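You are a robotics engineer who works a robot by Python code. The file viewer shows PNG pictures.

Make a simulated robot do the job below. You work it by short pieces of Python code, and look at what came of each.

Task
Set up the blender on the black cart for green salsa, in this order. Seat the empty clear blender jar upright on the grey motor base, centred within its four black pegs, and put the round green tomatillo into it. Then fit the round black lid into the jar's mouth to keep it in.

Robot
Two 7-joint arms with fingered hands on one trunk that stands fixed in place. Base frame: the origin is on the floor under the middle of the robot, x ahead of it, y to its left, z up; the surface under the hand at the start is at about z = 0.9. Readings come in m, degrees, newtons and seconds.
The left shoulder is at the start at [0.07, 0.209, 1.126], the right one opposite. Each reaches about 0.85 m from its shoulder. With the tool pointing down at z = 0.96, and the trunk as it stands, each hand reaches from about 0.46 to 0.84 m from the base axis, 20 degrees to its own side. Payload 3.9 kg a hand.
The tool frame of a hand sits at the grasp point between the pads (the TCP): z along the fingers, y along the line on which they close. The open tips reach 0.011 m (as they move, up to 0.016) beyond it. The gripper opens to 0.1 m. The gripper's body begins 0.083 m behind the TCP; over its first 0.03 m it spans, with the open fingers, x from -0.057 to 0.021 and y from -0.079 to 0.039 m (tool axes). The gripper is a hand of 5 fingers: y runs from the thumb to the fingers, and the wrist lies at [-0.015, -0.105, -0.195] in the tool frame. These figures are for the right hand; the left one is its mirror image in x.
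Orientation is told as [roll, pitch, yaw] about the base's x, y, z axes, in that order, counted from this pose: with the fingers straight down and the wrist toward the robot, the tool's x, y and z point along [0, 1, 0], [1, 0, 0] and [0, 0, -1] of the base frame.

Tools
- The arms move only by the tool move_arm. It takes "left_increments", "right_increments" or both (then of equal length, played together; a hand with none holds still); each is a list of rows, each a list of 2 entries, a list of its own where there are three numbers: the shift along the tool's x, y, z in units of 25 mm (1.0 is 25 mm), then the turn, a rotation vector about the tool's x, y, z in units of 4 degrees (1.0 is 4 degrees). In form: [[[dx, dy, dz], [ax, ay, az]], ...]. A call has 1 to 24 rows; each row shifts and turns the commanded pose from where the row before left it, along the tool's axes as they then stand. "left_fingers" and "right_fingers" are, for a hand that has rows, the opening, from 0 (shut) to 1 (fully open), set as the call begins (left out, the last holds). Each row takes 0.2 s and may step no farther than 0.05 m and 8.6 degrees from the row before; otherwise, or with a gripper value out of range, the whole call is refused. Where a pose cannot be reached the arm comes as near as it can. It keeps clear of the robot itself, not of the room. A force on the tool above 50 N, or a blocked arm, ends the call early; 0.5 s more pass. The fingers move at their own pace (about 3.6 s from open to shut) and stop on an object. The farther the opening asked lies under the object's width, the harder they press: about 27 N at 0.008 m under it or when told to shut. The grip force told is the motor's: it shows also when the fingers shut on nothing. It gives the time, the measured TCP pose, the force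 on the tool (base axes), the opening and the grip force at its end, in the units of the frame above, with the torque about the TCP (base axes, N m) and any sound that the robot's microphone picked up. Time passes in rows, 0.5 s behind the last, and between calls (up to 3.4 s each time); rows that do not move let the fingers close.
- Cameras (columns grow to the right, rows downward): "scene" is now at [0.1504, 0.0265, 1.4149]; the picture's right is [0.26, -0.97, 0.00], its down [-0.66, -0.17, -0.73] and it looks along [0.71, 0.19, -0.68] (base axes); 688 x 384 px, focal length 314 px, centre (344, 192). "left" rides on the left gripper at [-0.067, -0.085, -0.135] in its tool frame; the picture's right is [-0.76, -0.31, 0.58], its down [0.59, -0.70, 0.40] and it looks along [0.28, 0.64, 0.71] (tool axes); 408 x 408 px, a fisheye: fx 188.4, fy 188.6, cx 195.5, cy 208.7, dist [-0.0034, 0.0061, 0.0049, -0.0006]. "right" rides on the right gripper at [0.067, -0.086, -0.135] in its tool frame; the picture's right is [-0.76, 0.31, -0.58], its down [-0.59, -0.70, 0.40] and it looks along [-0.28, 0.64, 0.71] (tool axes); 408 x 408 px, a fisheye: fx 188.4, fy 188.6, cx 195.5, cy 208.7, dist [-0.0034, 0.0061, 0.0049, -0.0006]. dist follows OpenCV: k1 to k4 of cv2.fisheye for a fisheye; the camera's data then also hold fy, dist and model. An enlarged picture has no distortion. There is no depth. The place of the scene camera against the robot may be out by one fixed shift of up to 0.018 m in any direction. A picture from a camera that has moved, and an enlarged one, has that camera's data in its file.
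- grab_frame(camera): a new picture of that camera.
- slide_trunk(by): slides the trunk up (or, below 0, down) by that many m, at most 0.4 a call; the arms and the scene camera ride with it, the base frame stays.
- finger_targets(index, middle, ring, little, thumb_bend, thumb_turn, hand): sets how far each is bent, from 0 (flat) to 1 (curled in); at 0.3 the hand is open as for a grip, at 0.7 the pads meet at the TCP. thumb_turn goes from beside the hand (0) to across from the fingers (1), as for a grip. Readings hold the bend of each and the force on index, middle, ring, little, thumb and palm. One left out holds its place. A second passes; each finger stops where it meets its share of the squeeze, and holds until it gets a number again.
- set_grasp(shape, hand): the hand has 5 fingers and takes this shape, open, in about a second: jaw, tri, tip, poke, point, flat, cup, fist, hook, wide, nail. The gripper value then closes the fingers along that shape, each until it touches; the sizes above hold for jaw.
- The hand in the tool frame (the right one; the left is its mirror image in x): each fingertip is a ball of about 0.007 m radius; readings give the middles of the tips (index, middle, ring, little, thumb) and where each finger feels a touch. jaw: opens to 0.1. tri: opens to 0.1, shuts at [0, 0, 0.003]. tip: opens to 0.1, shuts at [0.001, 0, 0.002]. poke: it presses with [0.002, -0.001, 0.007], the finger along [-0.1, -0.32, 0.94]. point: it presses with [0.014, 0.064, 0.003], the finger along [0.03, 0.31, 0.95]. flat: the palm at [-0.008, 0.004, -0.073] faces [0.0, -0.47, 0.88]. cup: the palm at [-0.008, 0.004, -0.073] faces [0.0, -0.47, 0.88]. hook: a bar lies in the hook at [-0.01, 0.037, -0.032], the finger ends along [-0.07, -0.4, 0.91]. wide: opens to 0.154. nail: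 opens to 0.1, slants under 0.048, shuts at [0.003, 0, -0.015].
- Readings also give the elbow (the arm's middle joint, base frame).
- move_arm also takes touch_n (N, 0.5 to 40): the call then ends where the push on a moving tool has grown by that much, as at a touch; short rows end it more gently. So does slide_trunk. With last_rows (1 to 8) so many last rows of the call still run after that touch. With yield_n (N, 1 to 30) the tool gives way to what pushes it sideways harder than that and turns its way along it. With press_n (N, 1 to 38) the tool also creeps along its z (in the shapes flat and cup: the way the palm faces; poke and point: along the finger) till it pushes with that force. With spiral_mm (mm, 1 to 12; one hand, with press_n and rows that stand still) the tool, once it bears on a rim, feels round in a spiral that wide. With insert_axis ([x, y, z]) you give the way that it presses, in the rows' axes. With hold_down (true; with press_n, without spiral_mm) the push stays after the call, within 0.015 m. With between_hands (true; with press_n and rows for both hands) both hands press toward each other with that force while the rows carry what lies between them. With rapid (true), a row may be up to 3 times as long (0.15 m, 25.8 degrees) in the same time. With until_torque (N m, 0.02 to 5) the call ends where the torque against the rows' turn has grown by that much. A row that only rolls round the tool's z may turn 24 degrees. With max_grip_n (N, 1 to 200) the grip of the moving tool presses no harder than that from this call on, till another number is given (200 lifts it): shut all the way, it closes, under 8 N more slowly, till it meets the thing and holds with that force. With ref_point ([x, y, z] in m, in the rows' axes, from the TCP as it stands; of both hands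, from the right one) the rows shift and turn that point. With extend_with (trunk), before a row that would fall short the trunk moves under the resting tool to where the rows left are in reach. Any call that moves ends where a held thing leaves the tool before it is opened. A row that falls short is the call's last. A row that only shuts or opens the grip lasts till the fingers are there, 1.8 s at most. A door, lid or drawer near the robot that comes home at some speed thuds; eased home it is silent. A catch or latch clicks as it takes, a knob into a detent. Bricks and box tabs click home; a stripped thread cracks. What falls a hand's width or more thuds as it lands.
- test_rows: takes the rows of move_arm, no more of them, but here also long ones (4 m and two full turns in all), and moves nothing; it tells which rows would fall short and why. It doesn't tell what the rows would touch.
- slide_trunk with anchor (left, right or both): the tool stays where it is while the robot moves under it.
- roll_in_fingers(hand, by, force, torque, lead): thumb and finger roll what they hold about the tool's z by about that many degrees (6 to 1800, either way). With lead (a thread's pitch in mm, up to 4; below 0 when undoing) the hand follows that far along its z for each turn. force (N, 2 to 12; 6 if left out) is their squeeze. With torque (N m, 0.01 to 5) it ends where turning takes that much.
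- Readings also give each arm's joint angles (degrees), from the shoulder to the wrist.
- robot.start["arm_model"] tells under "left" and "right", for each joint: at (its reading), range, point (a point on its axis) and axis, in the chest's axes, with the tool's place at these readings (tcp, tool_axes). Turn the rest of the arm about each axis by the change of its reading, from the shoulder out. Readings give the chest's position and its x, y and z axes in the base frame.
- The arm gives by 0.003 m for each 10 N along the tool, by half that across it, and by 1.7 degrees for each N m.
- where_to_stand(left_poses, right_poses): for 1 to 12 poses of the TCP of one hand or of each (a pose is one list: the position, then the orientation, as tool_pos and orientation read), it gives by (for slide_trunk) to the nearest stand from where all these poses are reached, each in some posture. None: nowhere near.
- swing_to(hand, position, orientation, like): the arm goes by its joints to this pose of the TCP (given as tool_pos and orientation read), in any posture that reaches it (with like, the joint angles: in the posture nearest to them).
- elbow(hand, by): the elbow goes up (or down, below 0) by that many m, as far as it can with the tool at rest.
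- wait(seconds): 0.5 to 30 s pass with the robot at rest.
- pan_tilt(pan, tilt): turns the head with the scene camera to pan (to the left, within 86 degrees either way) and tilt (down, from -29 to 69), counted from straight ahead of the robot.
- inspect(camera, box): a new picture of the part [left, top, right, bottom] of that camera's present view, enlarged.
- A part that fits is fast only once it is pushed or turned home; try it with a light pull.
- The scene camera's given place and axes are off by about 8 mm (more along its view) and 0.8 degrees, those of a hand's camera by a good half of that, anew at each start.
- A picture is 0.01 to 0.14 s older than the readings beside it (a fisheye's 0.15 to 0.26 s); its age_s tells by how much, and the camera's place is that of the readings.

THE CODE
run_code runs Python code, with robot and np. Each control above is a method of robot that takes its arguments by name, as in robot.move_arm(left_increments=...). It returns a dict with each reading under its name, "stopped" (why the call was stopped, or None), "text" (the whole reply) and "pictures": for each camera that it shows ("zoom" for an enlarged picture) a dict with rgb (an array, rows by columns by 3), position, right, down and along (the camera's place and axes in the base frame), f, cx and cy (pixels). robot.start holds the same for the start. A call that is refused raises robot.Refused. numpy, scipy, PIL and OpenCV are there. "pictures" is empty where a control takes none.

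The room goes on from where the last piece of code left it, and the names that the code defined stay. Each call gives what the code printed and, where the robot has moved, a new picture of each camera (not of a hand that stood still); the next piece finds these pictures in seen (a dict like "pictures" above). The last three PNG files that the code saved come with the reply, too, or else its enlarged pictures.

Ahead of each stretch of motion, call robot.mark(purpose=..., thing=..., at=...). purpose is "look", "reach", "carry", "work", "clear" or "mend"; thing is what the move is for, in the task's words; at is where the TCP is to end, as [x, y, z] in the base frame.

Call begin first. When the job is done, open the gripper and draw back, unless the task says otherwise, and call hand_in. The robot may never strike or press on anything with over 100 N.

Request:
begin()

```text
The code runs in /workdir/runs/start0.
t: 0.0
left_tool_pos: [0.3767, 0.4257, 1.2733]
left_orientation: [0.0, 0.0, 20.4]
left_wrist_force: [0.2, 0.4, -0.6]
left_wrist_torque: [-0.01, -0.03, -0.03]
left_grip_width: 0.0999
left_finger_force: 0.1
left_shape: jaw
left_bend: [0.3, 0.3, 0.3, 0.3, 0.3, 0.98]
left_finger forces: [0.1, 0.0, 0.0, 0.1, 0.1, 0.0]
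left_fingertips: [[-0.0053, 0.0546, 0.0002], [0.0117, 0.0575, 0.0036], [0.0275, 0.0583, -0.0004], [0.0423, 0.0539, -0.0212], [0.0002, -0.0585, 0.0025]]
left_joint angles: [166.6, 81.3, 71.1, 101.6, 24.9, 151.8, 149.8]
left_elbow: [0.0953, 0.4932, 1.1919]
right_tool_pos: [0.5003, 0.0008, 1.3501]
right_orientation: [0.0, -0.2, 20.4]
right_wrist_force: [0.1, 0.1, -0.4]
right_wrist_torque: [-0.02, 0.0, 0.0]
right_grip_width: 0.1
right_finger_force: 0.0
right_shape: jaw
right_bend: [0.3, 0.3, 0.3, 0.3, 0.3, 0.98]
right_finger forces: [0.1, 0.1, 0.1, 0.1, 0.0, 0.0]
right_fingertips: [[0.006, 0.0548, -0.0002], [-0.0111, 0.0574, 0.0036], [-0.028, 0.0567, 0.0], [-0.0425, 0.0528, -0.0214], [0.0, -0.0578, 0.0032]]
right_joint angles: [159.6, 13.8, 58.4, 64.9, -13.0, -94.5, 51.2]
right_elbow: [0.1842, -0.2552, 1.3892]
trunk travel left (down, up): [-0.767, 0.073]
chest position: [-0.0, 0.001, 1.1272]
chest axes: [[1.0, 0.0, 0.0], [0.0, 1.0, 0.0], [0.0, 0.0, 1.0]]
head pan, tilt: [14.8, 42.9]
at 0 s; pictures: scene, right, left
```

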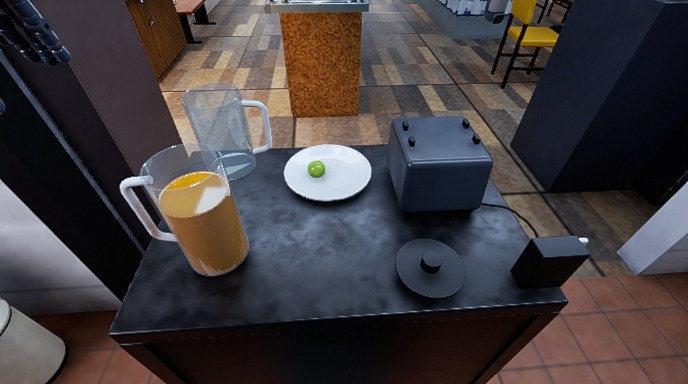

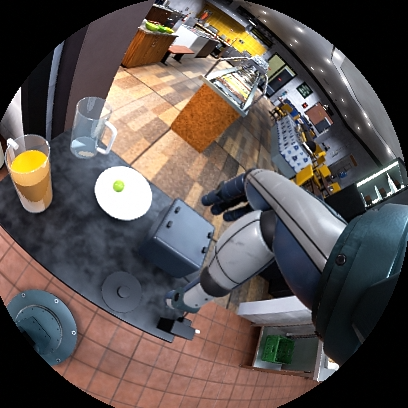

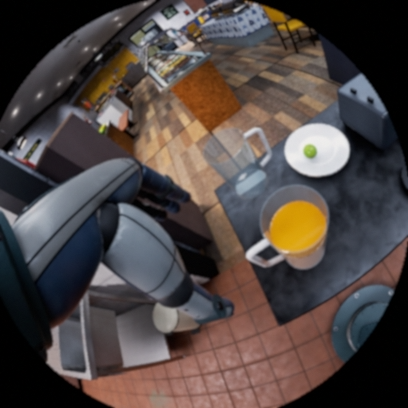

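```python
import json
from PIL import Image
print(robot.start.keys())
for k,v in robot.start['pictures'].items():
    print(k,{a:(b if a!='rgb' else b.shape) for a,b in v.items()})
print(robot.start['arm_model'])
r=robot.inspect(camera='scene',box=[160,70,290,200])
print(r['text'])
z1=r['pictures']['zoom']
r=robot.inspect(camera='scene',box=[375,100,505,230])
z2=r['pictures']['zoom']
r=robot.inspect(camera='scene',box=[380,220,480,310])
z3=r['pictures']['zoom']
for z in (z1,z2,z3): print({a:(b if a!='rgb' else b.shape) for a,b in z.items()})
```

```text
dict_keys(['stopped', 'text', 't', 'left_tool_pos', 'left_orientation', 'left_wrist_force', 'left_wrist_torque', 'left_grip_width', 'left_finger_force', 'left_shape', 'left_bend', 'left_finger forces', 'left_fingertips', 'left_joint angles', 'left_elbow', 'right_tool_pos', 'right_orientation', 'right_wrist_force', 'right_wrist_torque', 'right_grip_width', 'right_finger_force', 'right_shape', 'right_bend', 'right_finger forces', 'right_fingertips', 'right_joint angles', 'right_elbow', 'trunk travel left (down, up)', 'chest position', 'chest axes', 'head pan, tilt', 'pictures', 'arm_model'])
scene {'position': array([0.1504, 0.0265, 1.4149]), 'right': array([ 0.2551, -0.9669,  0.    ]), 'down': array([-0.658 , -0.1736, -0.7327]), 'along': array([ 0.7085,  0.1869, -0.6806]), 'f': 313.9, 'cx': 344.0, 'cy': 192.0, 'age_s': 0.038, 'rgb': (384, 688, 3)}
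right {'position': array([0.3957, 0.033 , 1.4846]), 'right': array([ 0.5527, -0.6025,  0.5758]), 'down': array([-0.4521, -0.7972, -0.4001]), 'along': array([ 0.7   , -0.0392, -0.713 ]), 'f': 188.4, 'cx': 195.5, 'cy': 208.7, 'fy': 188.6, 'dist': array([-0.0034,  0.0061,  0.0049, -0.0006]), 'model': 'fisheye', 'age_s': 0.228, 'rgb': (408, 408, 3)}
left {'position': array([0.3204, 0.333 , 1.4066]), 'right': array([-0.0222, -0.8161, -0.5774]), 'down': array([-0.865 ,  0.3053, -0.3982]), 'along': array([ 0.5013,  0.4905, -0.7127]), 'f': 188.4, 'cx': 195.5, 'cy': 208.7, 'fy': 188.6, 'dist': array([-0.0034,  0.0061,  0.0049, -0.0006]), 'model': 'fisheye', 'age_s': 0.208, 'rgb': (408, 408, 3)}
{'left': {'at': [166.61, 81.27, 71.08, 101.61, 24.89, 151.83, 149.77], 'range': [[-66.0, 170.0], [-23.0, 147.0], [-147.0, 147.0], [2.0, 144.0], [-164.0, 164.0], [-164.0, 164.0], [-172.0, 172.0]], 'point': [[0.07, 0.1395, 0.0], [0.07, 0.2087, 0.0], [0.073, 0.2942, 0.0128], [0.0959, 0.4893, 0.0673], [0.1555, 0.4805, 0.1615], [0.2733, 0.4027, 0.3419], [0.3043, 0.4143, 0.298]], 'axis': [[0.0, -1.0, 0.0], [-0.9728, 0.0, 0.2316], [-0.0351, -0.9884, -0.1477], [0.846, 0.0492, -0.5309], [-0.5141, 0.3396, -0.7877], [-0.8701, 0.4735, 0.137], [-0.5637, -0.2105, 0.7987]], 'slides': [False, False, False, False, False, False, False], 'tcp': [0.3771, 0.4255, 0.147], 'tool_axes': [[-0.3502, 0.9367, -0.0002], [0.9367, 0.3501, -0.0001], [0.0, -0.0003, -1.0]]}, 'right': {'at': [159.63, 13.75, 58.37, 64.91, -12.97, -94.46, 51.17], 'range': [[-66.0, 170.0], [-23.0, 147.0], [-147.0, 147.0], [2.0, 144.0], [-164.0, 164.0], [-164.0, 164.0], [-172.0, 172.0]], 'point': [[0.07, -0.1395, 0.0], [0.07, -0.2088, 0.0], [0.0992, -0.2293, 0.0787], [0.1841, -0.2527, 0.2626], [0.2564, -0.1996, 0.3293], [0.4059, -0.0511, 0.4192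], [0.4369, -0.0395, 0.3753]], 'axis': [[0.0, -1.0, 0.0], [0.9374, 0.0, -0.3481], [0.3382, -0.2377, 0.9106], [-0.7548, 0.5094, 0.4133], [0.6524, 0.6482, 0.3926], [0.9765, -0.2156, 0.0072], [0.5647, 0.2109, -0.7979]], 'slides': [False, False, False, False, False, False, False], 'tcp': [0.4994, -0.0002, 0.2244], 'tool_axes': [[-0.3491, 0.9371, 0.0006], [0.9371, 0.3491, 0.0012], [0.0009, 0.001, -1.0]]}}
2.95 times; it has an f, cx and cy of its own
{'position': array([0.1504, 0.0265, 1.4149]), 'right': array([ 0.2551, -0.9669,  0.    ]), 'down': array([-0.658 , -0.1736, -0.7327]), 'along': array([ 0.7085,  0.1869, -0.6806]), 'f': 927.3, 'cx': 695.5, 'cy': 360.4, 'age_s': 0.038, 'rgb': (384, 688, 3)}
{'position': array([0.1504, 0.0265, 1.4149]), 'right': array([ 0.2551, -0.9669,  0.    ]), 'down': array([-0.658 , -0.1736, -0.7327]), 'along': array([ 0.7085,  0.1869, -0.6806]), 'f': 927.3, 'cx': 60.4, 'cy': 271.8, 'age_s': 0.038, 'rgb': (384, 688, 3)}
{'position': array([0.1504, 0.0265, 1.4149]), 'right': array([ 0.2551, -0.9669,  0.    ]), 'down': array([-0.658 , -0.1736, -0.7327]), 'along': array([ 0.7085,  0.1869, -0.6806]), 'f': 1339.5, 'cx': -22.9, 'cy': -119.5, 'age_s': 0.038, 'rgb': (384, 688, 3)}
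at 0 s; pictures: 002_zoom.png, 003_zoom.png, 004_zoom.png
```

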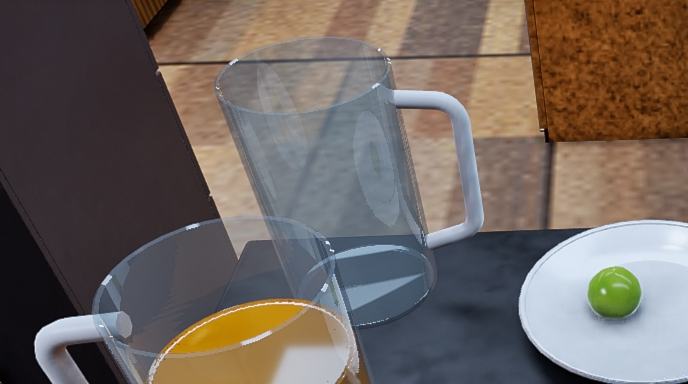

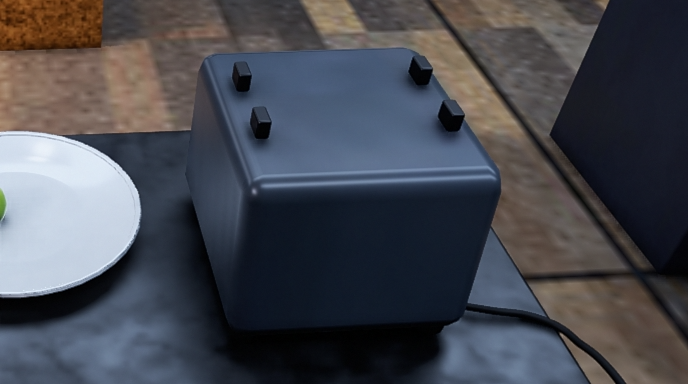

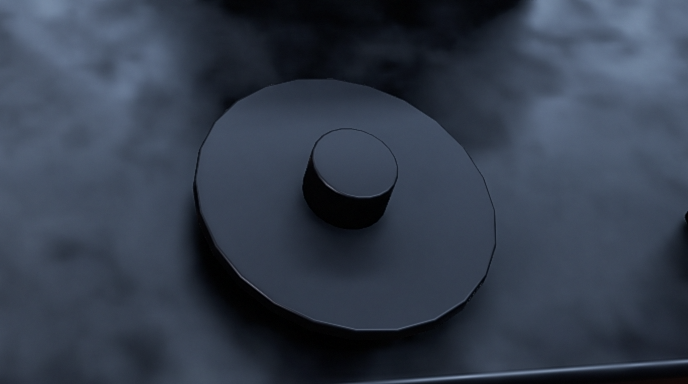

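```python
import cv2
from scipy.spatial.transform import Rotation as Rot
from scipy.optimize import least_squares
def camR(p): 
    M=np.array([p['right'],p['down'],p['along']],float).T
    u,s,vt=np.linalg.svd(M); return u@vt
def ray(p,u,v):
    if p.get('model')=='fisheye':
        K=np.array([[p['f'],0,p['cx']],[0,p['fy'],p['cy']],[0,0,1]])
        xd=(u-p['cx'])/p['f']; yd=(v-p['cy'])/p['fy']; td=np.hypot(xd,yd); k=p['dist']; th=td
        for i in range(20):
            th=td/(1+k[0]*th**2+k[1]*th**4+k[2]*th**6+k[3]*th**8)
        d=np.array([np.sin(th)*xd/td,np.sin(th)*yd/td,np.cos(th)])
    else:
        d=np.array([(u-p['cx'])/p['f'],(v-p['cy'])/p.get('fy',p['f']),1.])
    d=camR(p)@d
    return np.array(p['position'],float),d/np.linalg.norm(d)
def proj(p,X):
    X=np.atleast_2d(np.array(X,float)); c=(X-p['position'])@camR(p)
    if p.get('model')=='fisheye':
        r=np.hypot(c[:,0],c[:,1]); th=np.arctan2(r,c[:,2]); k=p['dist']
        td=th*(1+k[0]*th**2+k[1]*th**4+k[2]*th**6+k[3]*th**8)
        return np.c_[p['cx']+p['f']*td*c[:,0]/r,p['cy']+p['fy']*td*c[:,1]/r]
    return np.c_[p['cx']+p['f']*c[:,0]/c[:,2],p['cy']+p.get('fy',p['f'])*c[:,1]/c[:,2]]
def onz(p,u,v,z):
    o,d=ray(p,u,v); return o+d*(z-o[2])/d[2]
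def tri(*obs):
    A=np.zeros((3,3));b=np.zeros(3);rs=[]
    for p,u,v in obs:
        o,d=ray(p,u,v);M=np.eye(3)-np.outer(d,d);A+=M;b+=M@o;rs.append((o,M))
    X=np.linalg.solve(A,b)
    return X.round(4),[round(float(np.linalg.norm(M@(X-o))),4) for o,M in rs]
np.set_printoptions(suppress=True,precision=4,linewidth=150)
S0=robot.start['pictures']['scene'];R0=robot.start['pictures']['right'];L0=robot.start['pictures']['left']
def zoom(cam,box):
    return robot.inspect(camera=cam,box=box)['pictures']['zoom']
zr1=zoom('right',[55,88,135,168]); zr2=zoom('right',[135,192,225,282]); zr3=zoom('right',[90,260,155,325])
for z in (zr1,zr2,zr3): print({a:(b if a!='rgb' else b.shape) for a,b in z.items()})
```

```text
{'position': array([0.3957, 0.033 , 1.4846]), 'right': array([ 0.5527, -0.6025,  0.5758]), 'down': array([-0.4521, -0.7972, -0.4001]), 'along': array([ 0.7   , -0.0392, -0.713 ]), 'f': 519.9, 'cx': 583.8, 'cy': 513.6, 'age_s': 0.228, 'rgb': (408, 408, 3)}
{'position': array([0.3957, 0.033 , 1.4846]), 'right': array([ 0.5527, -0.6025,  0.5758]), 'down': array([-0.4521, -0.7972, -0.4001]), 'along': array([ 0.7   , -0.0392, -0.713 ]), 'f': 787.6, 'cx': 276.9, 'cy': 72.4, 'age_s': 0.228, 'rgb': (408, 408, 3)}
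{'position': array([0.3957, 0.033 , 1.4846]), 'right': array([ 0.5527, -0.6025,  0.5758]), 'down': array([-0.4521, -0.7972, -0.4001]), 'along': array([ 0.7   , -0.0392, -0.713 ]), 'f': 772.6, 'cx': 575.0, 'cy': -219.2, 'age_s': 0.228, 'rgb': (408, 408, 3)}
at 0 s; pictures: 005_zoom.png, 006_zoom.png, 007_zoom.png
```

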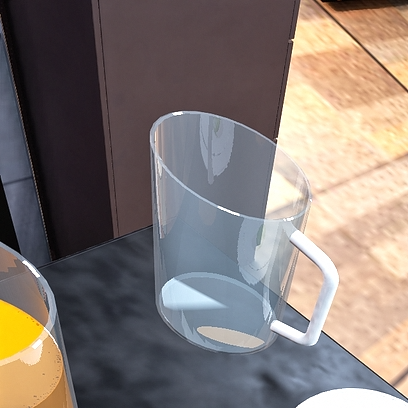

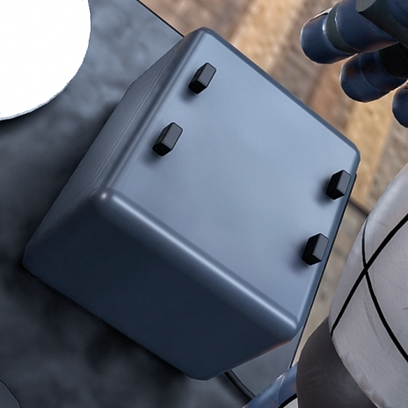

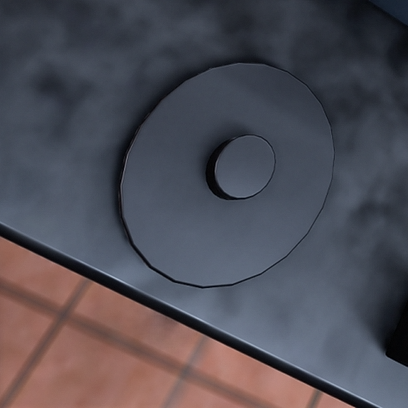

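```python
zl1=zoom('left',[192,115,282,205]); zl2=zoom('left',[278,112,358,192]); zl3=zoom('left',[240,178,340,278])
```

```text
at 0 s; pictures: 008_zoom.png, 009_zoom.png, 010_zoom.png
```

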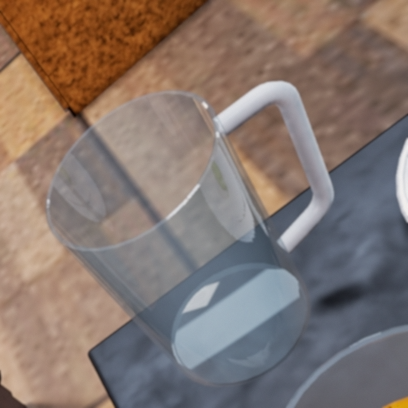

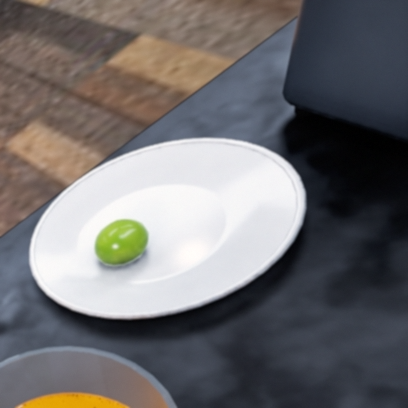

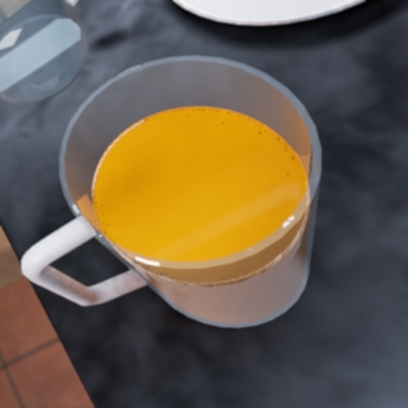

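```python
print('tom',tri((z1,614,292),(zl2,121.5,242.5)), tri((z1,614,292),(zl2,121.5,242.5),(R0,118.5,186)),tri((zl2,121.5,242.5),(R0,118.5,186)))
print('knob top',tri((z3,354.5,163),(zr3,245,167)))
pegS=[(241,66),(260,112),(422,61),(453,104)]
pegR=[(207,73),(172,136),(344,183),(320,246)]
for a,b in zip(pegS,pegR): print('peg',tri((z2,*a),(zr2,*b)))
print('handle top root',tri((z1,394,99),(zr1,293,235),(zl1,220,124)),tri((zr1,293,235),(zl1,220,124)))
print('handle top corner',tri((z1,455,105),(zr1,332,273),(zl1,285,89)),tri((zr1,332,273),(zl1,285,89)))
print('handle low corner',tri((z1,475,227),(zr1,311,341),(zl1,326,198)),tri((zr1,311,341),(zl1,326,198)))
print('handle low root',tri((z1,428,242),(zr1,273,325),(zl1,284,246)),tri((zr1,273,325),(zl1,284,246)))
print('cart far-left corner',tri((z1,247,240),(zl1,89,351)))
print('cart near-left corner',tri((S0,109,333),(L0,280,325)))
print('cart near-right corner',tri((S0,567,301),(R0,170,343)))
z4=zoom('scene',[395,110,480,155]); z5=zoom('scene',[280,138,376,206]); zr4=zoom('right',[88,160,158,230])
```

```text
tom (array([0.6865, 0.2354, 0.9555]), [0.0018, 0.0018]) (array([0.7002, 0.233 , 0.9427]), [0.0073, 0.0042, 0.0073]) (array([0.7094, 0.2307, 0.9275]), [0.002, 0.002])
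knob top (array([ 0.5042, -0.0451,  0.9551]), [0.0043, 0.0043])
peg (array([0.7434, 0.0456, 1.0756]), [0.0053, 0.0053])
peg (array([0.6894, 0.0266, 1.0747]), [0.0052, 0.0052])
peg (array([ 0.7813, -0.077 ,  1.0773]), [0.0043, 0.0043])
peg (array([ 0.7292, -0.0949,  1.0768]), [0.0033, 0.0033])
handle top root (array([0.7008, 0.3915, 1.0903]), [0.0084, 0.0081, 0.0004]) (array([0.7099, 0.3922, 1.0802]), [0.0019, 0.0019])
handle top corner (array([0.7146, 0.3515, 1.0826]), [0.0086, 0.0078, 0.003]) (array([0.7249, 0.352 , 1.0704]), [0.0002, 0.0002])
handle low corner (array([0.7183, 0.3555, 0.9727]), [0.0089, 0.0082, 0.0027]) (array([0.729 , 0.3555, 0.9582]), [0.0008, 0.0008])
handle low root (array([0.7006, 0.392 , 0.962 ]), [0.0086, 0.0084, 0.0022]) (array([0.7115, 0.3939, 0.9454]), [0.0003, 0.0003])
cart far-left corner (array([0.69  , 0.5715, 0.9437]), [0.0001, 0.0001])
cart near-left corner (array([0.2572, 0.4283, 0.928 ]), [0.0003, 0.0003])
cart near-right corner (array([ 0.501 , -0.2731,  0.92  ]), [0.0026, 0.0026])
at 0 s; pictures: 011_zoom.png, 012_zoom.png, 013_zoom.png
```

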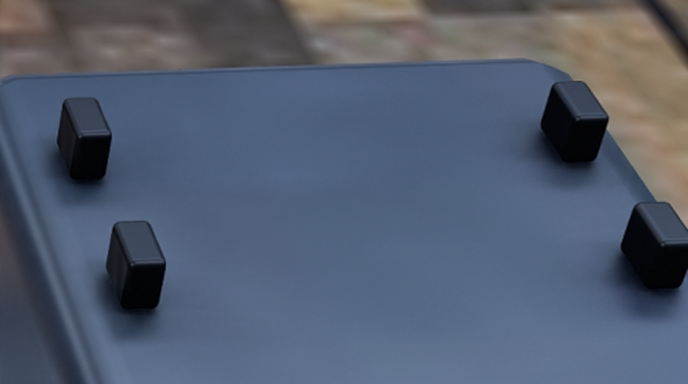

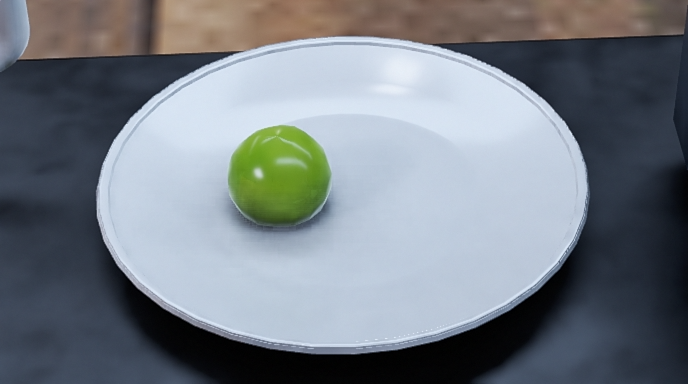

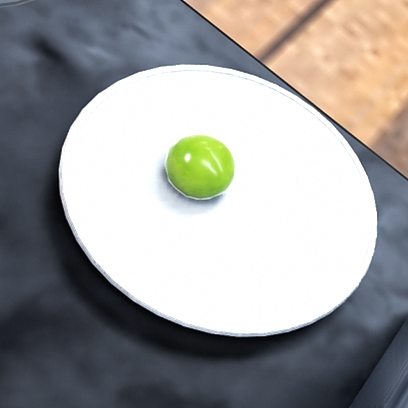

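```python
import time
def tiles(cam,x0,y0,x1,y1,w,h):
    out=[]
    xs=np.linspace(x0,x1-w,max(1,int(np.ceil((x1-x0-w)/(w*0.9)))+1)); ys=np.linspace(y0,y1-h,max(1,int(np.ceil((y1-y0-h)/(h*0.9)))+1))
    for x in xs:
        for y in ys:
            try: out.append(zoom(cam,[int(x),int(y),int(x+w),int(y+h)]))
            except robot.Refused as e: print('ref',x,y,e)
    return out
t=time.time()
TS0=tiles('scene',0,0,688,384,230,128)
TR0=tiles('right',10,50,280,370,90,90)
TL0=tiles('left',140,20,400,360,90,90)
print(len(TS0),len(TR0),len(TL0),time.time()-t)
def ortho(ps,z,xr,yr,res):
    xs=np.arange(xr[1],xr[0],-res); ys=np.arange(yr[1],yr[0],-res)
    X,Y=np.meshgrid(xs,ys,indexing='ij'); P=np.c_[X.ravel(),Y.ravel(),np.full(X.size,z)]
    out=np.zeros(X.shape+(3,),np.uint8); best=np.full(X.shape,-1.0)
    for p in ps:
        uv=proj(p,P); h,w=p['rgb'].shape[:2]
        u=uv[:,0].reshape(X.shape).astype(np.float32); v=uv[:,1].reshape(X.shape).astype(np.float32)
        front=(((P-p['position'])@p['along'])>0).reshape(X.shape)
        m=np.minimum(np.minimum(u,w-u),np.minimum(v,h-v)); m[~front]=-5
        im=cv2.remap(p['rgb'],u-0.5,v-0.5,cv2.INTER_LINEAR)
        k=(m>best)&(m>1); out[k]=im[k]; best[k]=m[k]
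    return out
fl=[ortho(T,0,(0.0,3.6),(-0.9,2.1),0.005) for T in (TS0,TR0,TL0)]
Image.fromarray(np.hstack(fl)).save('floor.png')
ct=[ortho(T,0.905,(0.2,1.0),(-0.35,0.65),0.0016) for T in (TS0,TR0,TL0)]
Image.fromarray(np.hstack(ct)).save('cart.png')
```

```text
16 16 20 21.12484383583069
at 0 s; pictures: floor.png, cart.png
```

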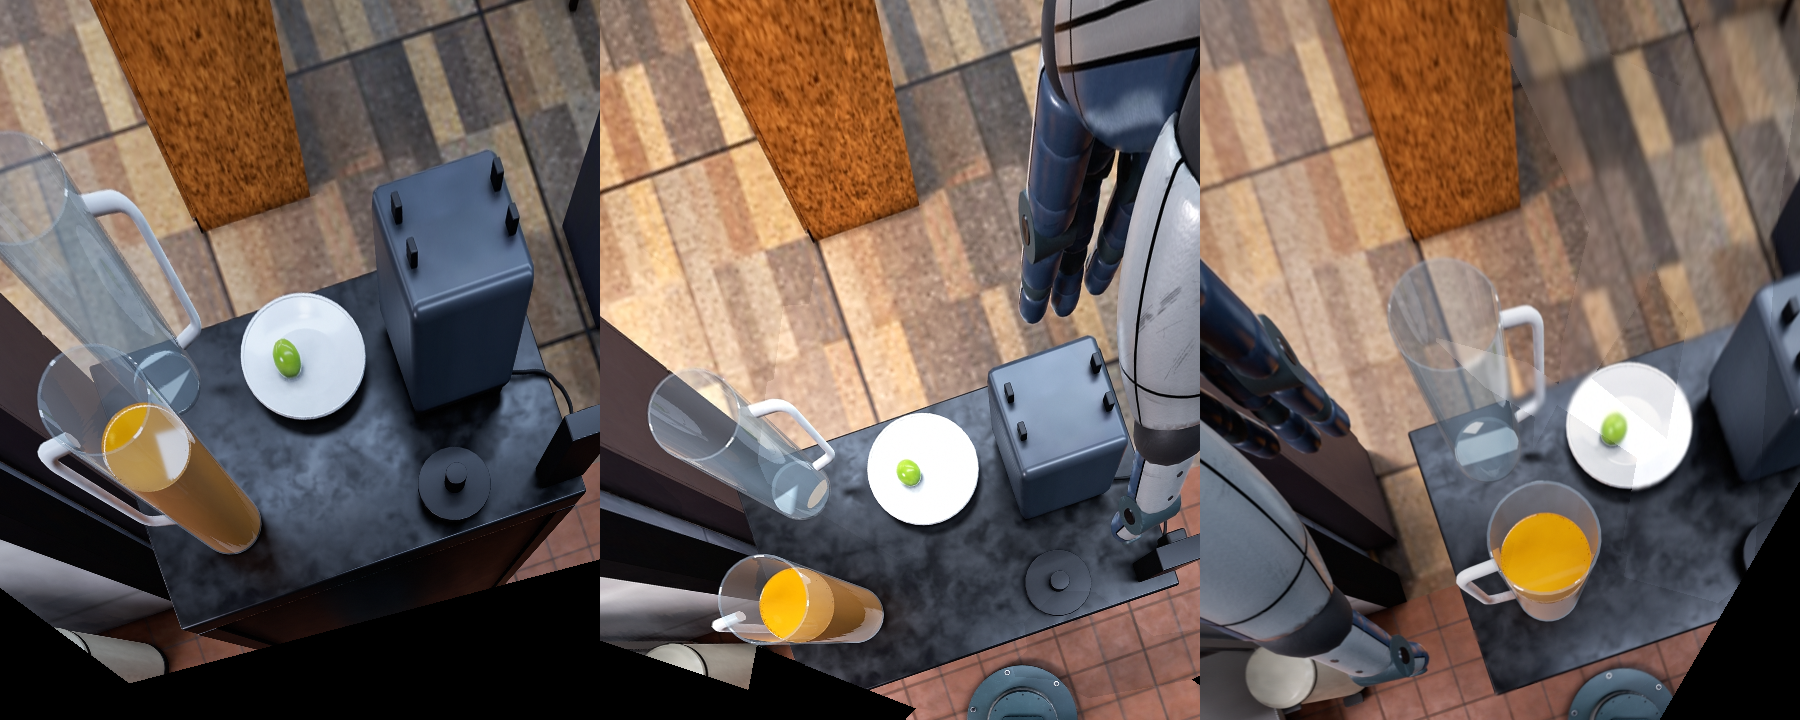

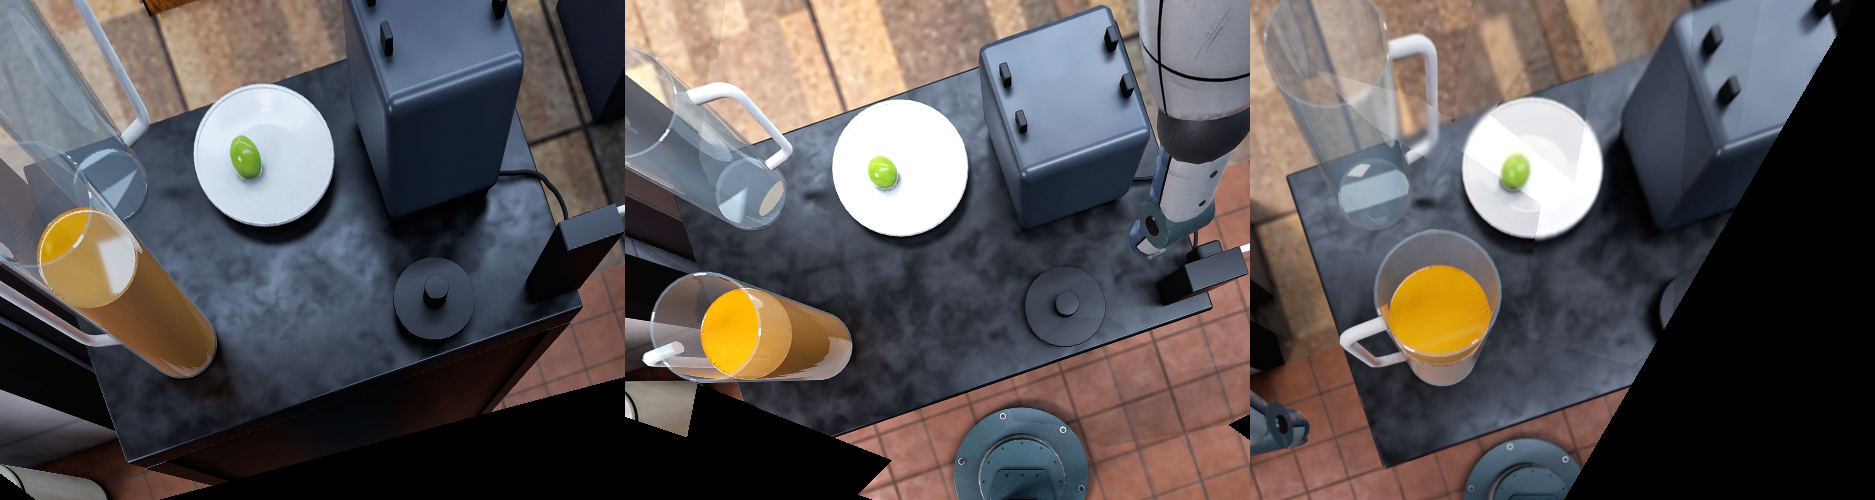

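```python
CAL={'scene':np.zeros(6),'right':np.zeros(6),'left':np.zeros(6)}
def tag(ps,c):
    for p in ps: p['cam']=c
tag([S0,z1,z2,z3,z4,z5]+TS0,'scene');tag([R0,zr1,zr2,zr3,zr4]+TR0,'right');tag([L0,zl1,zl2,zl3]+TL0,'left')
def zoom(cam,box):
    p=robot.inspect(camera=cam,box=[int(b) for b in box])['pictures']['zoom']; p['cam']=cam; return p
def C(p,cal=None):
    c=(cal or CAL)[p['cam']]; R=camR(p); q=dict(p)
    q['position']=np.array(p['position'])+R@c[:3]; R2=R@Rot.from_rotvec(c[3:]).as_matrix()
    q['right'],q['down'],q['along']=R2.T
    return q
def prep(im,s1=1.2,s2=10):
    g=np.log(cv2.cvtColor(im,cv2.COLOR_RGB2GRAY).astype(np.float32)+8)
    return cv2.GaussianBlur(g,(0,0),s1)-cv2.GaussianBlur(g,(0,0),s2)
def match(TA,TB,z,xr,yr,res,hw=20,sr=20,step=20,thr=0.8,mask=None):
    A=ortho([C(p) for p in TA],z,xr,yr,res);B=ortho([C(p) for p in TB],z,xr,yr,res)
    a=prep(A);b=prep(B);H,W=a.shape;out=[]
    pa,pb=C(TA[0]),C(TB[0])
    for i in range(hw+sr,H-hw-sr,step):
        for j in range(hw+sr,W-hw-sr,step):
            PA=np.array([xr[1]-i*res,yr[1]-j*res,z])
            if mask is not None and not mask(PA): continue
            if (A[i-hw:i+hw+1,j-hw:j+hw+1].sum(2)==0).mean()>0.01 or (B[i-hw:i+hw+1,j-hw:j+hw+1].sum(2)==0).mean()>0.01: continue
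            t=a[i-hw:i+hw+1,j-hw:j+hw+1]
            gy,gx=np.gradient(t);ev=np.linalg.eigvalsh([[np.mean(gx*gx),np.mean(gx*gy)],[np.mean(gx*gy),np.mean(gy*gy)]])
            if ev[0]<0.12*ev[1]: continue
            m=cv2.matchTemplate(b[i-hw-sr:i+hw+sr+1,j-hw-sr:j+hw+sr+1],t,cv2.TM_CCOEFF_NORMED)
            k=np.unravel_index(m.argmax(),m.shape)
            if m[k]<thr or min(k)==0 or max(k)==2*sr: continue
            di=0.5*(m[k[0]-1,k[1]]-m[k[0]+1,k[1]])/(m[k[0]-1,k[1]]-2*m[k]+m[k[0]+1,k[1]])
            dj=0.5*(m[k[0],k[1]-1]-m[k[0],k[1]+1])/(m[k[0],k[1]-1]-2*m[k]+m[k[0],k[1]+1])
            PB=np.array([xr[1]-(i+k[0]-sr+di)*res,yr[1]-(j+k[1]-sr+dj)*res,z])
            da=(PA-pa['position'])@camR(pa);db=(PB-pb['position'])@camR(pb)
            out.append(np.r_[da/np.linalg.norm(da),db/np.linalg.norm(db),PA,PB])
    return dict(a=TA[0],b=TB[0],d=np.array(out).reshape(-1,12),plane='floor' if z==0 else 'cart')
yawc=np.radians(20.4); ex=np.array([np.cos(yawc),np.sin(yawc),0]); ey=np.array([-np.sin(yawc),np.cos(yawc),0]); ez=np.array([0,0,1.])
def cartmask(P):
    u,v=P@ex,P@ey
    if not(0.43<u<0.85 and -0.40<v<0.29): return False
    if np.hypot(P[0]-0.73,P[1]-0.21)<0.155 or np.hypot(P[0]-0.51,P[1]+0.055)<0.105: return False
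    if u>0.59 and v<-0.15: return False
    return True
MS=[]
for TA,TB in ((TS0,TR0),(TS0,TL0),(TR0,TL0)):
    MS.append(match(TA,TB,0,(-0.2,3.6),(-0.9,2.1),0.005))
    MS.append(match(TA,TB,0.905,(0.2,1.0),(-0.35,0.65),0.0016,hw=16,sr=26,step=12,thr=0.75,mask=cartmask))
print([len(m['d']) for m in MS])
def unpack(x): return {'scene':x[0:6],'right':x[6:12],'left':x[12:18]},x[18]
PTS=[]
def mres(m,cal,zc):
    a,b=C(m['a'],cal),C(m['b'],cal);z=0 if m['plane']=='floor' else zc
    da=m['d'][:,:3]@camR(a).T; P=a['position']+da*((z-a['position'][2])/da[:,2])[:,None]
    db=(P-b['position'])@camR(b);db/=np.linalg.norm(db,axis=1)[:,None]
    return db-m['d'][:,3:6]
ZPRI=[0.9,0.02]
def resid(x):
    cal,zc=unpack(x);r=[]
    for m in MS:
        if len(m['d'])==0: continue
        e=mres(m,cal,zc)/0.0008; n=np.linalg.norm(e,axis=1)+1e-9
        r.append((e*(np.sqrt(np.log1p((n/SC)**2))*SC/n)[:,None]).ravel())
    for obs in PTS:
        rs=[ray(C(p,cal),u,v) for p,u,v in obs]
        A=sum(np.eye(3)-np.outer(d,d) for o,d in rs);b=sum((np.eye(3)-np.outer(d,d))@o for o,d in rs);X=np.linalg.solve(A,b)
        for o,d in rs: r.append(((X-o)/np.linalg.norm(X-o)-d)/0.0015)
    r.append(x[0:3]/0.010);r.append(x[3:6]/np.radians(0.6))
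    for k in (6,12): r.append(x[k:k+3]/0.003);r.append(x[k+3:k+6]/np.radians(0.35))
    r.append([(zc-ZPRI[0])/ZPRI[1]])
    return np.concatenate(r)
x=np.r_[np.zeros(18),0.905]
for SC in (20,5,1.5):
    s=least_squares(resid,x,x_scale=0.01);x=s.x
CAL,ZC=unpack(x)
sd=np.sqrt(np.diag(np.linalg.inv(s.jac.T@s.jac)))
for k in CAL: print(k,CAL[k][:3]*1000,np.degrees(CAL[k][3:]))
print(ZC,sd)
for m in MS:
    n=np.linalg.norm(mres(m,CAL,ZC),axis=1);print(m['a']['cam'],m['b']['cam'],m['plane'],len(n),np.percentile(n,[25,50,75])*1000)
def T(*obs): return tri(*[(C(p),u,v) for p,u,v in obs])
print('tom',T((z5,279.5,175.5),(zl2,121.5,242.5),(zr4,200,167)))
print('knob top',T((z3,354.5,163),(zr3,245,167)))
for a,b in zip(pegS,pegR): print('peg',T((z2,*a),(zr2,*b)))
print('handle top root',T((z1,394,99),(zr1,293,235),(zl1,220,124)))
print('handle top corner',T((z1,455,105),(zr1,332,273),(zl1,285,89)))
print('handle low corner',T((z1,475,227),(zr1,311,341),(zl1,326,198)))
print('handle low root',T((z1,428,242),(zr1,273,325),(zl1,284,246)))
print('cart far-left corner',T((z1,247,240),(zl1,89,351)))
```

```text
[98, 51, 102, 44, 155, 116]
scene [ 3.7865  3.8118 -3.5931] [-0.76    0.4559 -0.0708]
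right [ 3.4099  1.9179 -5.4215] [-0.0823 -0.4723  0.0631]
left [0.3212 0.8645 7.7605] [-0.2314  0.0306 -0.2035]
0.8968509349620127 [0.0023 0.002  0.0023 0.0017 0.0029 0.0027 0.0022 0.0021 0.0021 0.0026 0.002  0.0029 0.0022 0.0021 0.002  0.0025 0.0021 0.0029 0.0018]
scene right floor 98 [0.3053 0.5115 0.8816]
scene right cart 51 [1.7579 5.9389 8.776 ]
scene left floor 102 [0.4668 0.7146 1.3169]
scene left cart 44 [ 4.2457 11.6437 31.2039]
right left floor 155 [0.2516 0.4177 0.878 ]
right left cart 116 [0.6852 1.432  3.3176]
tom (array([0.7106, 0.2342, 0.9198]), [0.0005, 0.0004, 0.0007])
knob top (array([ 0.5013, -0.0533,  0.9418]), [0.0001, 0.0001])
peg (array([0.757 , 0.0399, 1.0554]), [0.0004, 0.0004])
peg (array([0.6989, 0.0202, 1.0565]), [0.0007, 0.0007])
peg (array([ 0.7985, -0.0888,  1.0558]), [0.0003, 0.0003])
peg (array([ 0.7415, -0.1068,  1.0576]), [0.0005, 0.0005])
handle top root (array([0.7086, 0.3973, 1.0761]), [0.0011, 0.001, 0.0019])
handle top corner (array([0.7239, 0.3567, 1.0672]), [0.0008, 0.0006, 0.0007])
handle low corner (array([0.7274, 0.3605, 0.9535]), [0.0015, 0.0005, 0.001])
handle low root (array([0.7083, 0.3977, 0.9434]), [0.0003, 0.0009, 0.0012])
cart far-left corner (array([0.7192, 0.5947, 0.9004]), [0.0004, 0.0004])
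at 0 s; pictures: none, as the robot has not moved
```

```python
MS=[]
for TA,TB in ((TS0,TR0),(TS0,TL0),(TR0,TL0)):
    MS.append(match(TA,TB,0,(-0.2,3.6),(-0.9,2.1),0.005,sr=5))
    MS.append(match(TA,TB,ZC,(0.2,1.0),(-0.35,0.65),0.0016,hw=16,sr=5,step=12,thr=0.7,mask=cartmask))
PTS=[[(z5,279.5,175.5),(zl2,121.5,242.5),(zr4,200,167)],[(z3,354.5,163),(zr3,245,167)],[(z1,247,240),(zl1,89,351)]]+[[(z2,*a),(zr2,*b)] for a,b in zip(pegS,pegR)]
def solve():
    global x,CAL,ZC,SC
    for SC in (4,1.5):
        s=least_squares(resid,x,x_scale=0.01);x=s.x
    CAL,ZC=unpack(x)
    for k in CAL: print(k,CAL[k][:3]*1000,np.degrees(CAL[k][3:]))
    print('ZC',ZC)
    for m in MS:
        if len(m['d']):
            n=np.linalg.norm(mres(m,CAL,ZC),axis=1);print(m['a']['cam'],m['b']['cam'],m['plane'],len(n),np.percentile(n,[25,50,75])*1000)
solve()
def fitcircle(obs,x0):
    def f(c):
        r=[]
        for p,pts in obs:
            q=C(p)
            for u,v in pts:
                X=onz(q,u,v,c[2]); r.append(np.hypot(X[0]-c[0],X[1]-c[1])-c[3])
        return np.array(r)
    s=least_squares(f,x0); return s.x,np.abs(s.fun).max()
rim=fitcircle([(z1,[(216,88),(234,62),(300,38),(340,37),(379,50),(392,68),(377,87),(340,103),(270,115),(230,107)]),
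 (zr1,[(150,135),(160,117),(185,111),(230,120),(277,146),(305,178),(311,198),(295,219),(262,220),(228,211),(180,183),(158,157)]),
 (zl1,[(46,213),(57,170),(90,127),(135,99),(180,91),(206,103),(218,135),(200,185),(165,222),(115,247),(70,246)])],[0.69,0.45,1.09,0.06]);print('jar rim',rim)
bot=fitcircle([(z1,[(437,275),(428,298),(395,320),(360,329)]),(zr1,[(157,305),(170,329),(200,347),(240,354),(268,346),(278,330)]),(zl1,[(172,350),(190,377),(225,386),(265,372),(297,338),(307,305)])],[0.69,0.45,0.9,0.06]);print('jar bottom',bot)
lid=fitcircle([(z3,[(195,185),(199,150),(215,120),(243,96),(279,82),(320,78),(366,86),(410,104),(450,133),(479,168),(495,210),(494,252),(479,287),(443,316),(398,331),(355,330),(312,321),(268,300),(232,266),(207,226)]),
 (zr3,[(120,188),(128,155),(143,122),(166,95),(195,75),(230,63),(265,64),(297,77),(321,103),(333,140),(332,177),(322,208),(300,240),(270,268),(238,283),(205,288),(172,281),(146,261),(128,232)])],[0.5,-0.05,0.92,0.06]);print('lid',lid)
knob=fitcircle([(z3,[(311,157),(320,137),(346,128),(378,137),(398,168),(388,190),(362,198),(328,186)]),(zr3,[(215,173),(224,148),(250,135),(268,142),(275,160),(266,185),(240,198),(222,192)])],[0.5,-0.05,0.94,0.02]);print('knob',knob)
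jug=fitcircle([(z1,[(93,305),(110,268),(160,233),(215,218),(270,215),(318,232),(335,258),(325,292),(250,343),(170,356),(112,340)]),(zl3,[(59,165),(72,115),(115,74),(185,55),(255,70),(305,110),(322,160),(305,215),(250,257),(180,269),(120,252),(75,210)])],[0.45,0.35,1.09,0.06]);print('jug',jug)
from PIL import ImageDraw
def circ(c,n=72):
    a=np.linspace(0,2*np.pi,n);return np.c_[c[0]+c[3]*np.cos(a),c[1]+c[3]*np.sin(a),np.full(n,c[2])]
def overlay(p,sets,s=2,dots=True):
    im=Image.fromarray(p['rgb']).resize((p['rgb'].shape[1]*s,p['rgb'].shape[0]*s),Image.BICUBIC);d=ImageDraw.Draw(im)
    cols=['red','lime','yellow','cyan','magenta','orange']
    for i,P in enumerate(sets):
        for u,v in proj(C(p),P)*s: d.ellipse([u-1,v-1,u+1,v+1],fill=cols[i%6])
    return np.array(im)
def save(name,*ims):
    h=max(i.shape[0] for i in ims)
    Image.fromarray(np.hstack([np.pad(i,((0,h-i.shape[0]),(0,0),(0,0))) for i in ims])).save(name)
sets=[circ(rim[0]),circ(bot[0]),circ(jug[0])]
save('o1.png',overlay(zr1,sets),overlay(zl1,sets)); save('o2.png',overlay(z1,sets))
```

```text
scene [ 3.4124  3.2971 -2.7234] [-0.7216  0.4305 -0.0289]
right [ 2.6534  1.4909 -5.5129] [-0.0387 -0.4569  0.1116]
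left [0.7778 0.2569 7.1551] [-0.2239 -0.0475 -0.1982]
ZC 0.8995495231989641
scene right floor 131 [0.1602 0.2862 0.5276]
scene right cart 43 [2.2561 4.3999 7.2481]
scene left floor 146 [0.267  0.4228 0.9158]
scene left cart 31 [3.2204 5.8866 9.6292]
right left floor 152 [0.1836 0.3048 0.6051]
right left cart 122 [0.5205 0.9734 2.6218]
jar rim (array([0.688 , 0.454 , 1.0992, 0.0604]), np.float64(0.0023158560151872107))
jar bottom (array([0.6893, 0.4561, 0.9005, 0.0583]), np.float64(0.0028613678056730388))
lid (array([ 0.5016, -0.0518,  0.919 ,  0.0633]), np.float64(0.001275394224944923))
knob (array([ 0.5015, -0.0518,  0.9434,  0.0175]), np.float64(0.0005859953258070538))
jug (array([0.442 , 0.3459, 1.1206, 0.0571]), np.float64(0.0019520731566535568))
at 0 s; pictures: o1.png, o2.png
```

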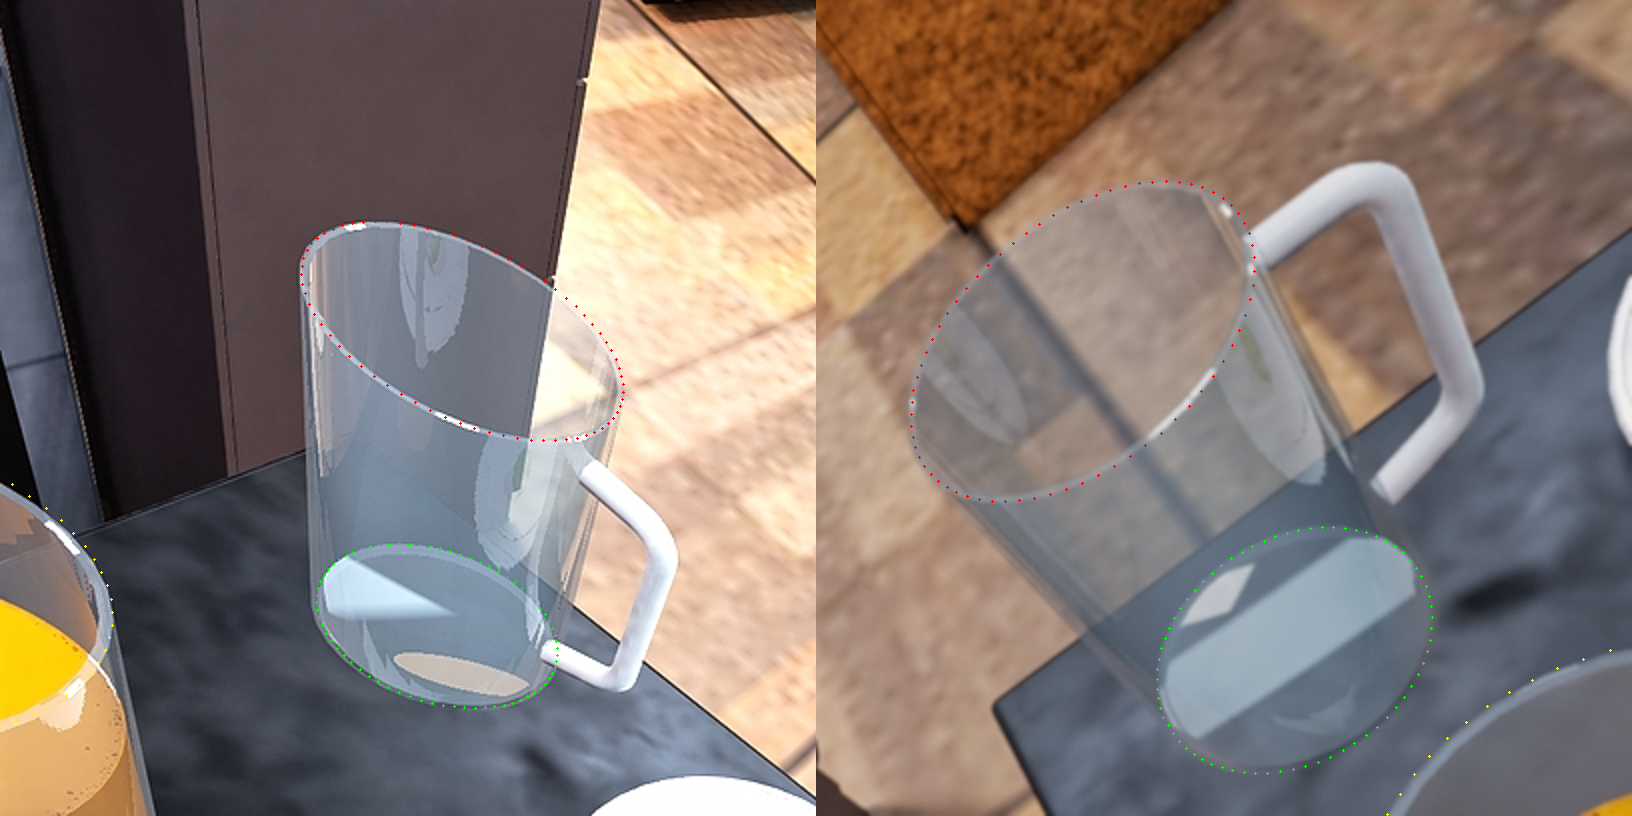

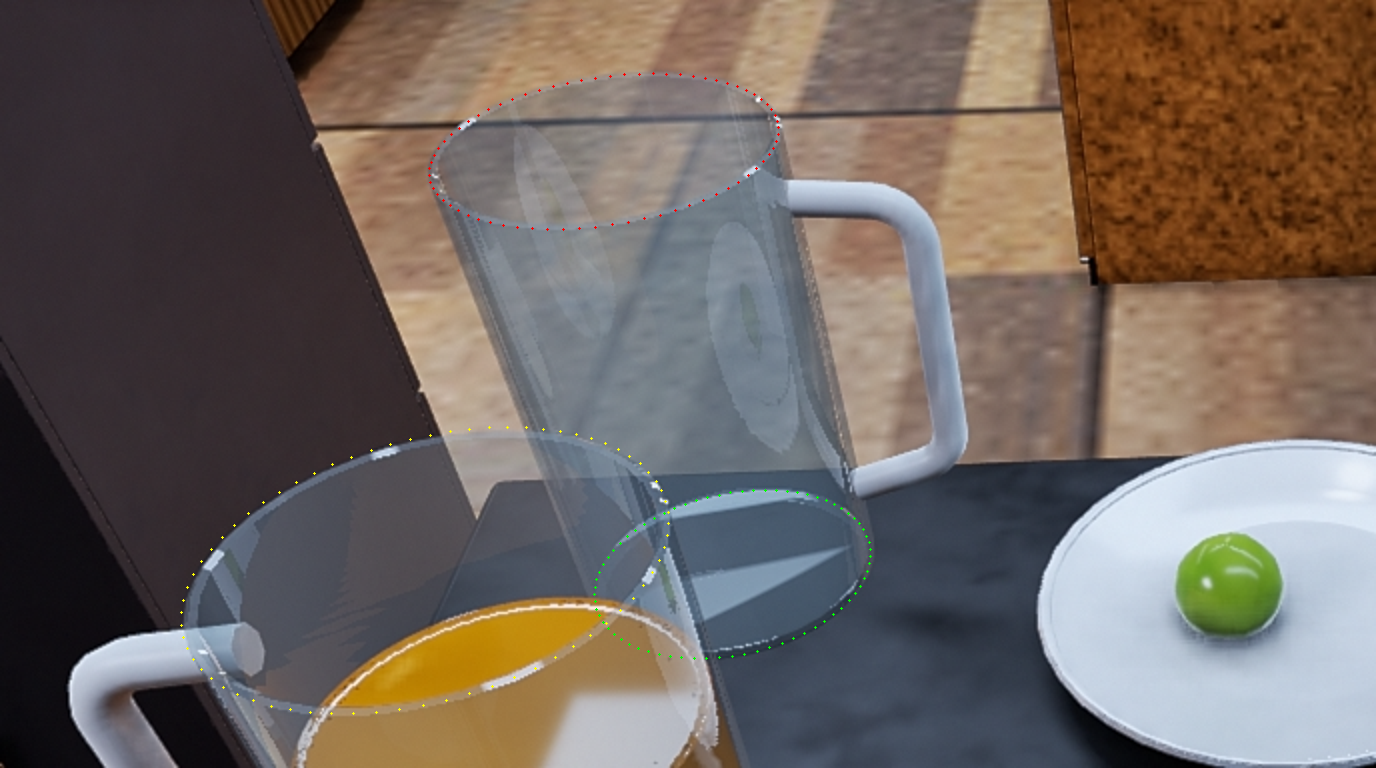

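```python
zp=zoom('scene',[392,108,484,158]); zrp=zoom('right',[160,197,218,255])
save('o1.png',overlay(zp,[],2)); save('o2.png',overlay(zrp,[],3))
zw=zoom('left',[10,130,230,350]); save('o3.png',overlay(zw,[],2),overlay(L0,[],2))
```

```text
at 0 s; pictures: o1.png, o2.png, o3.png
```

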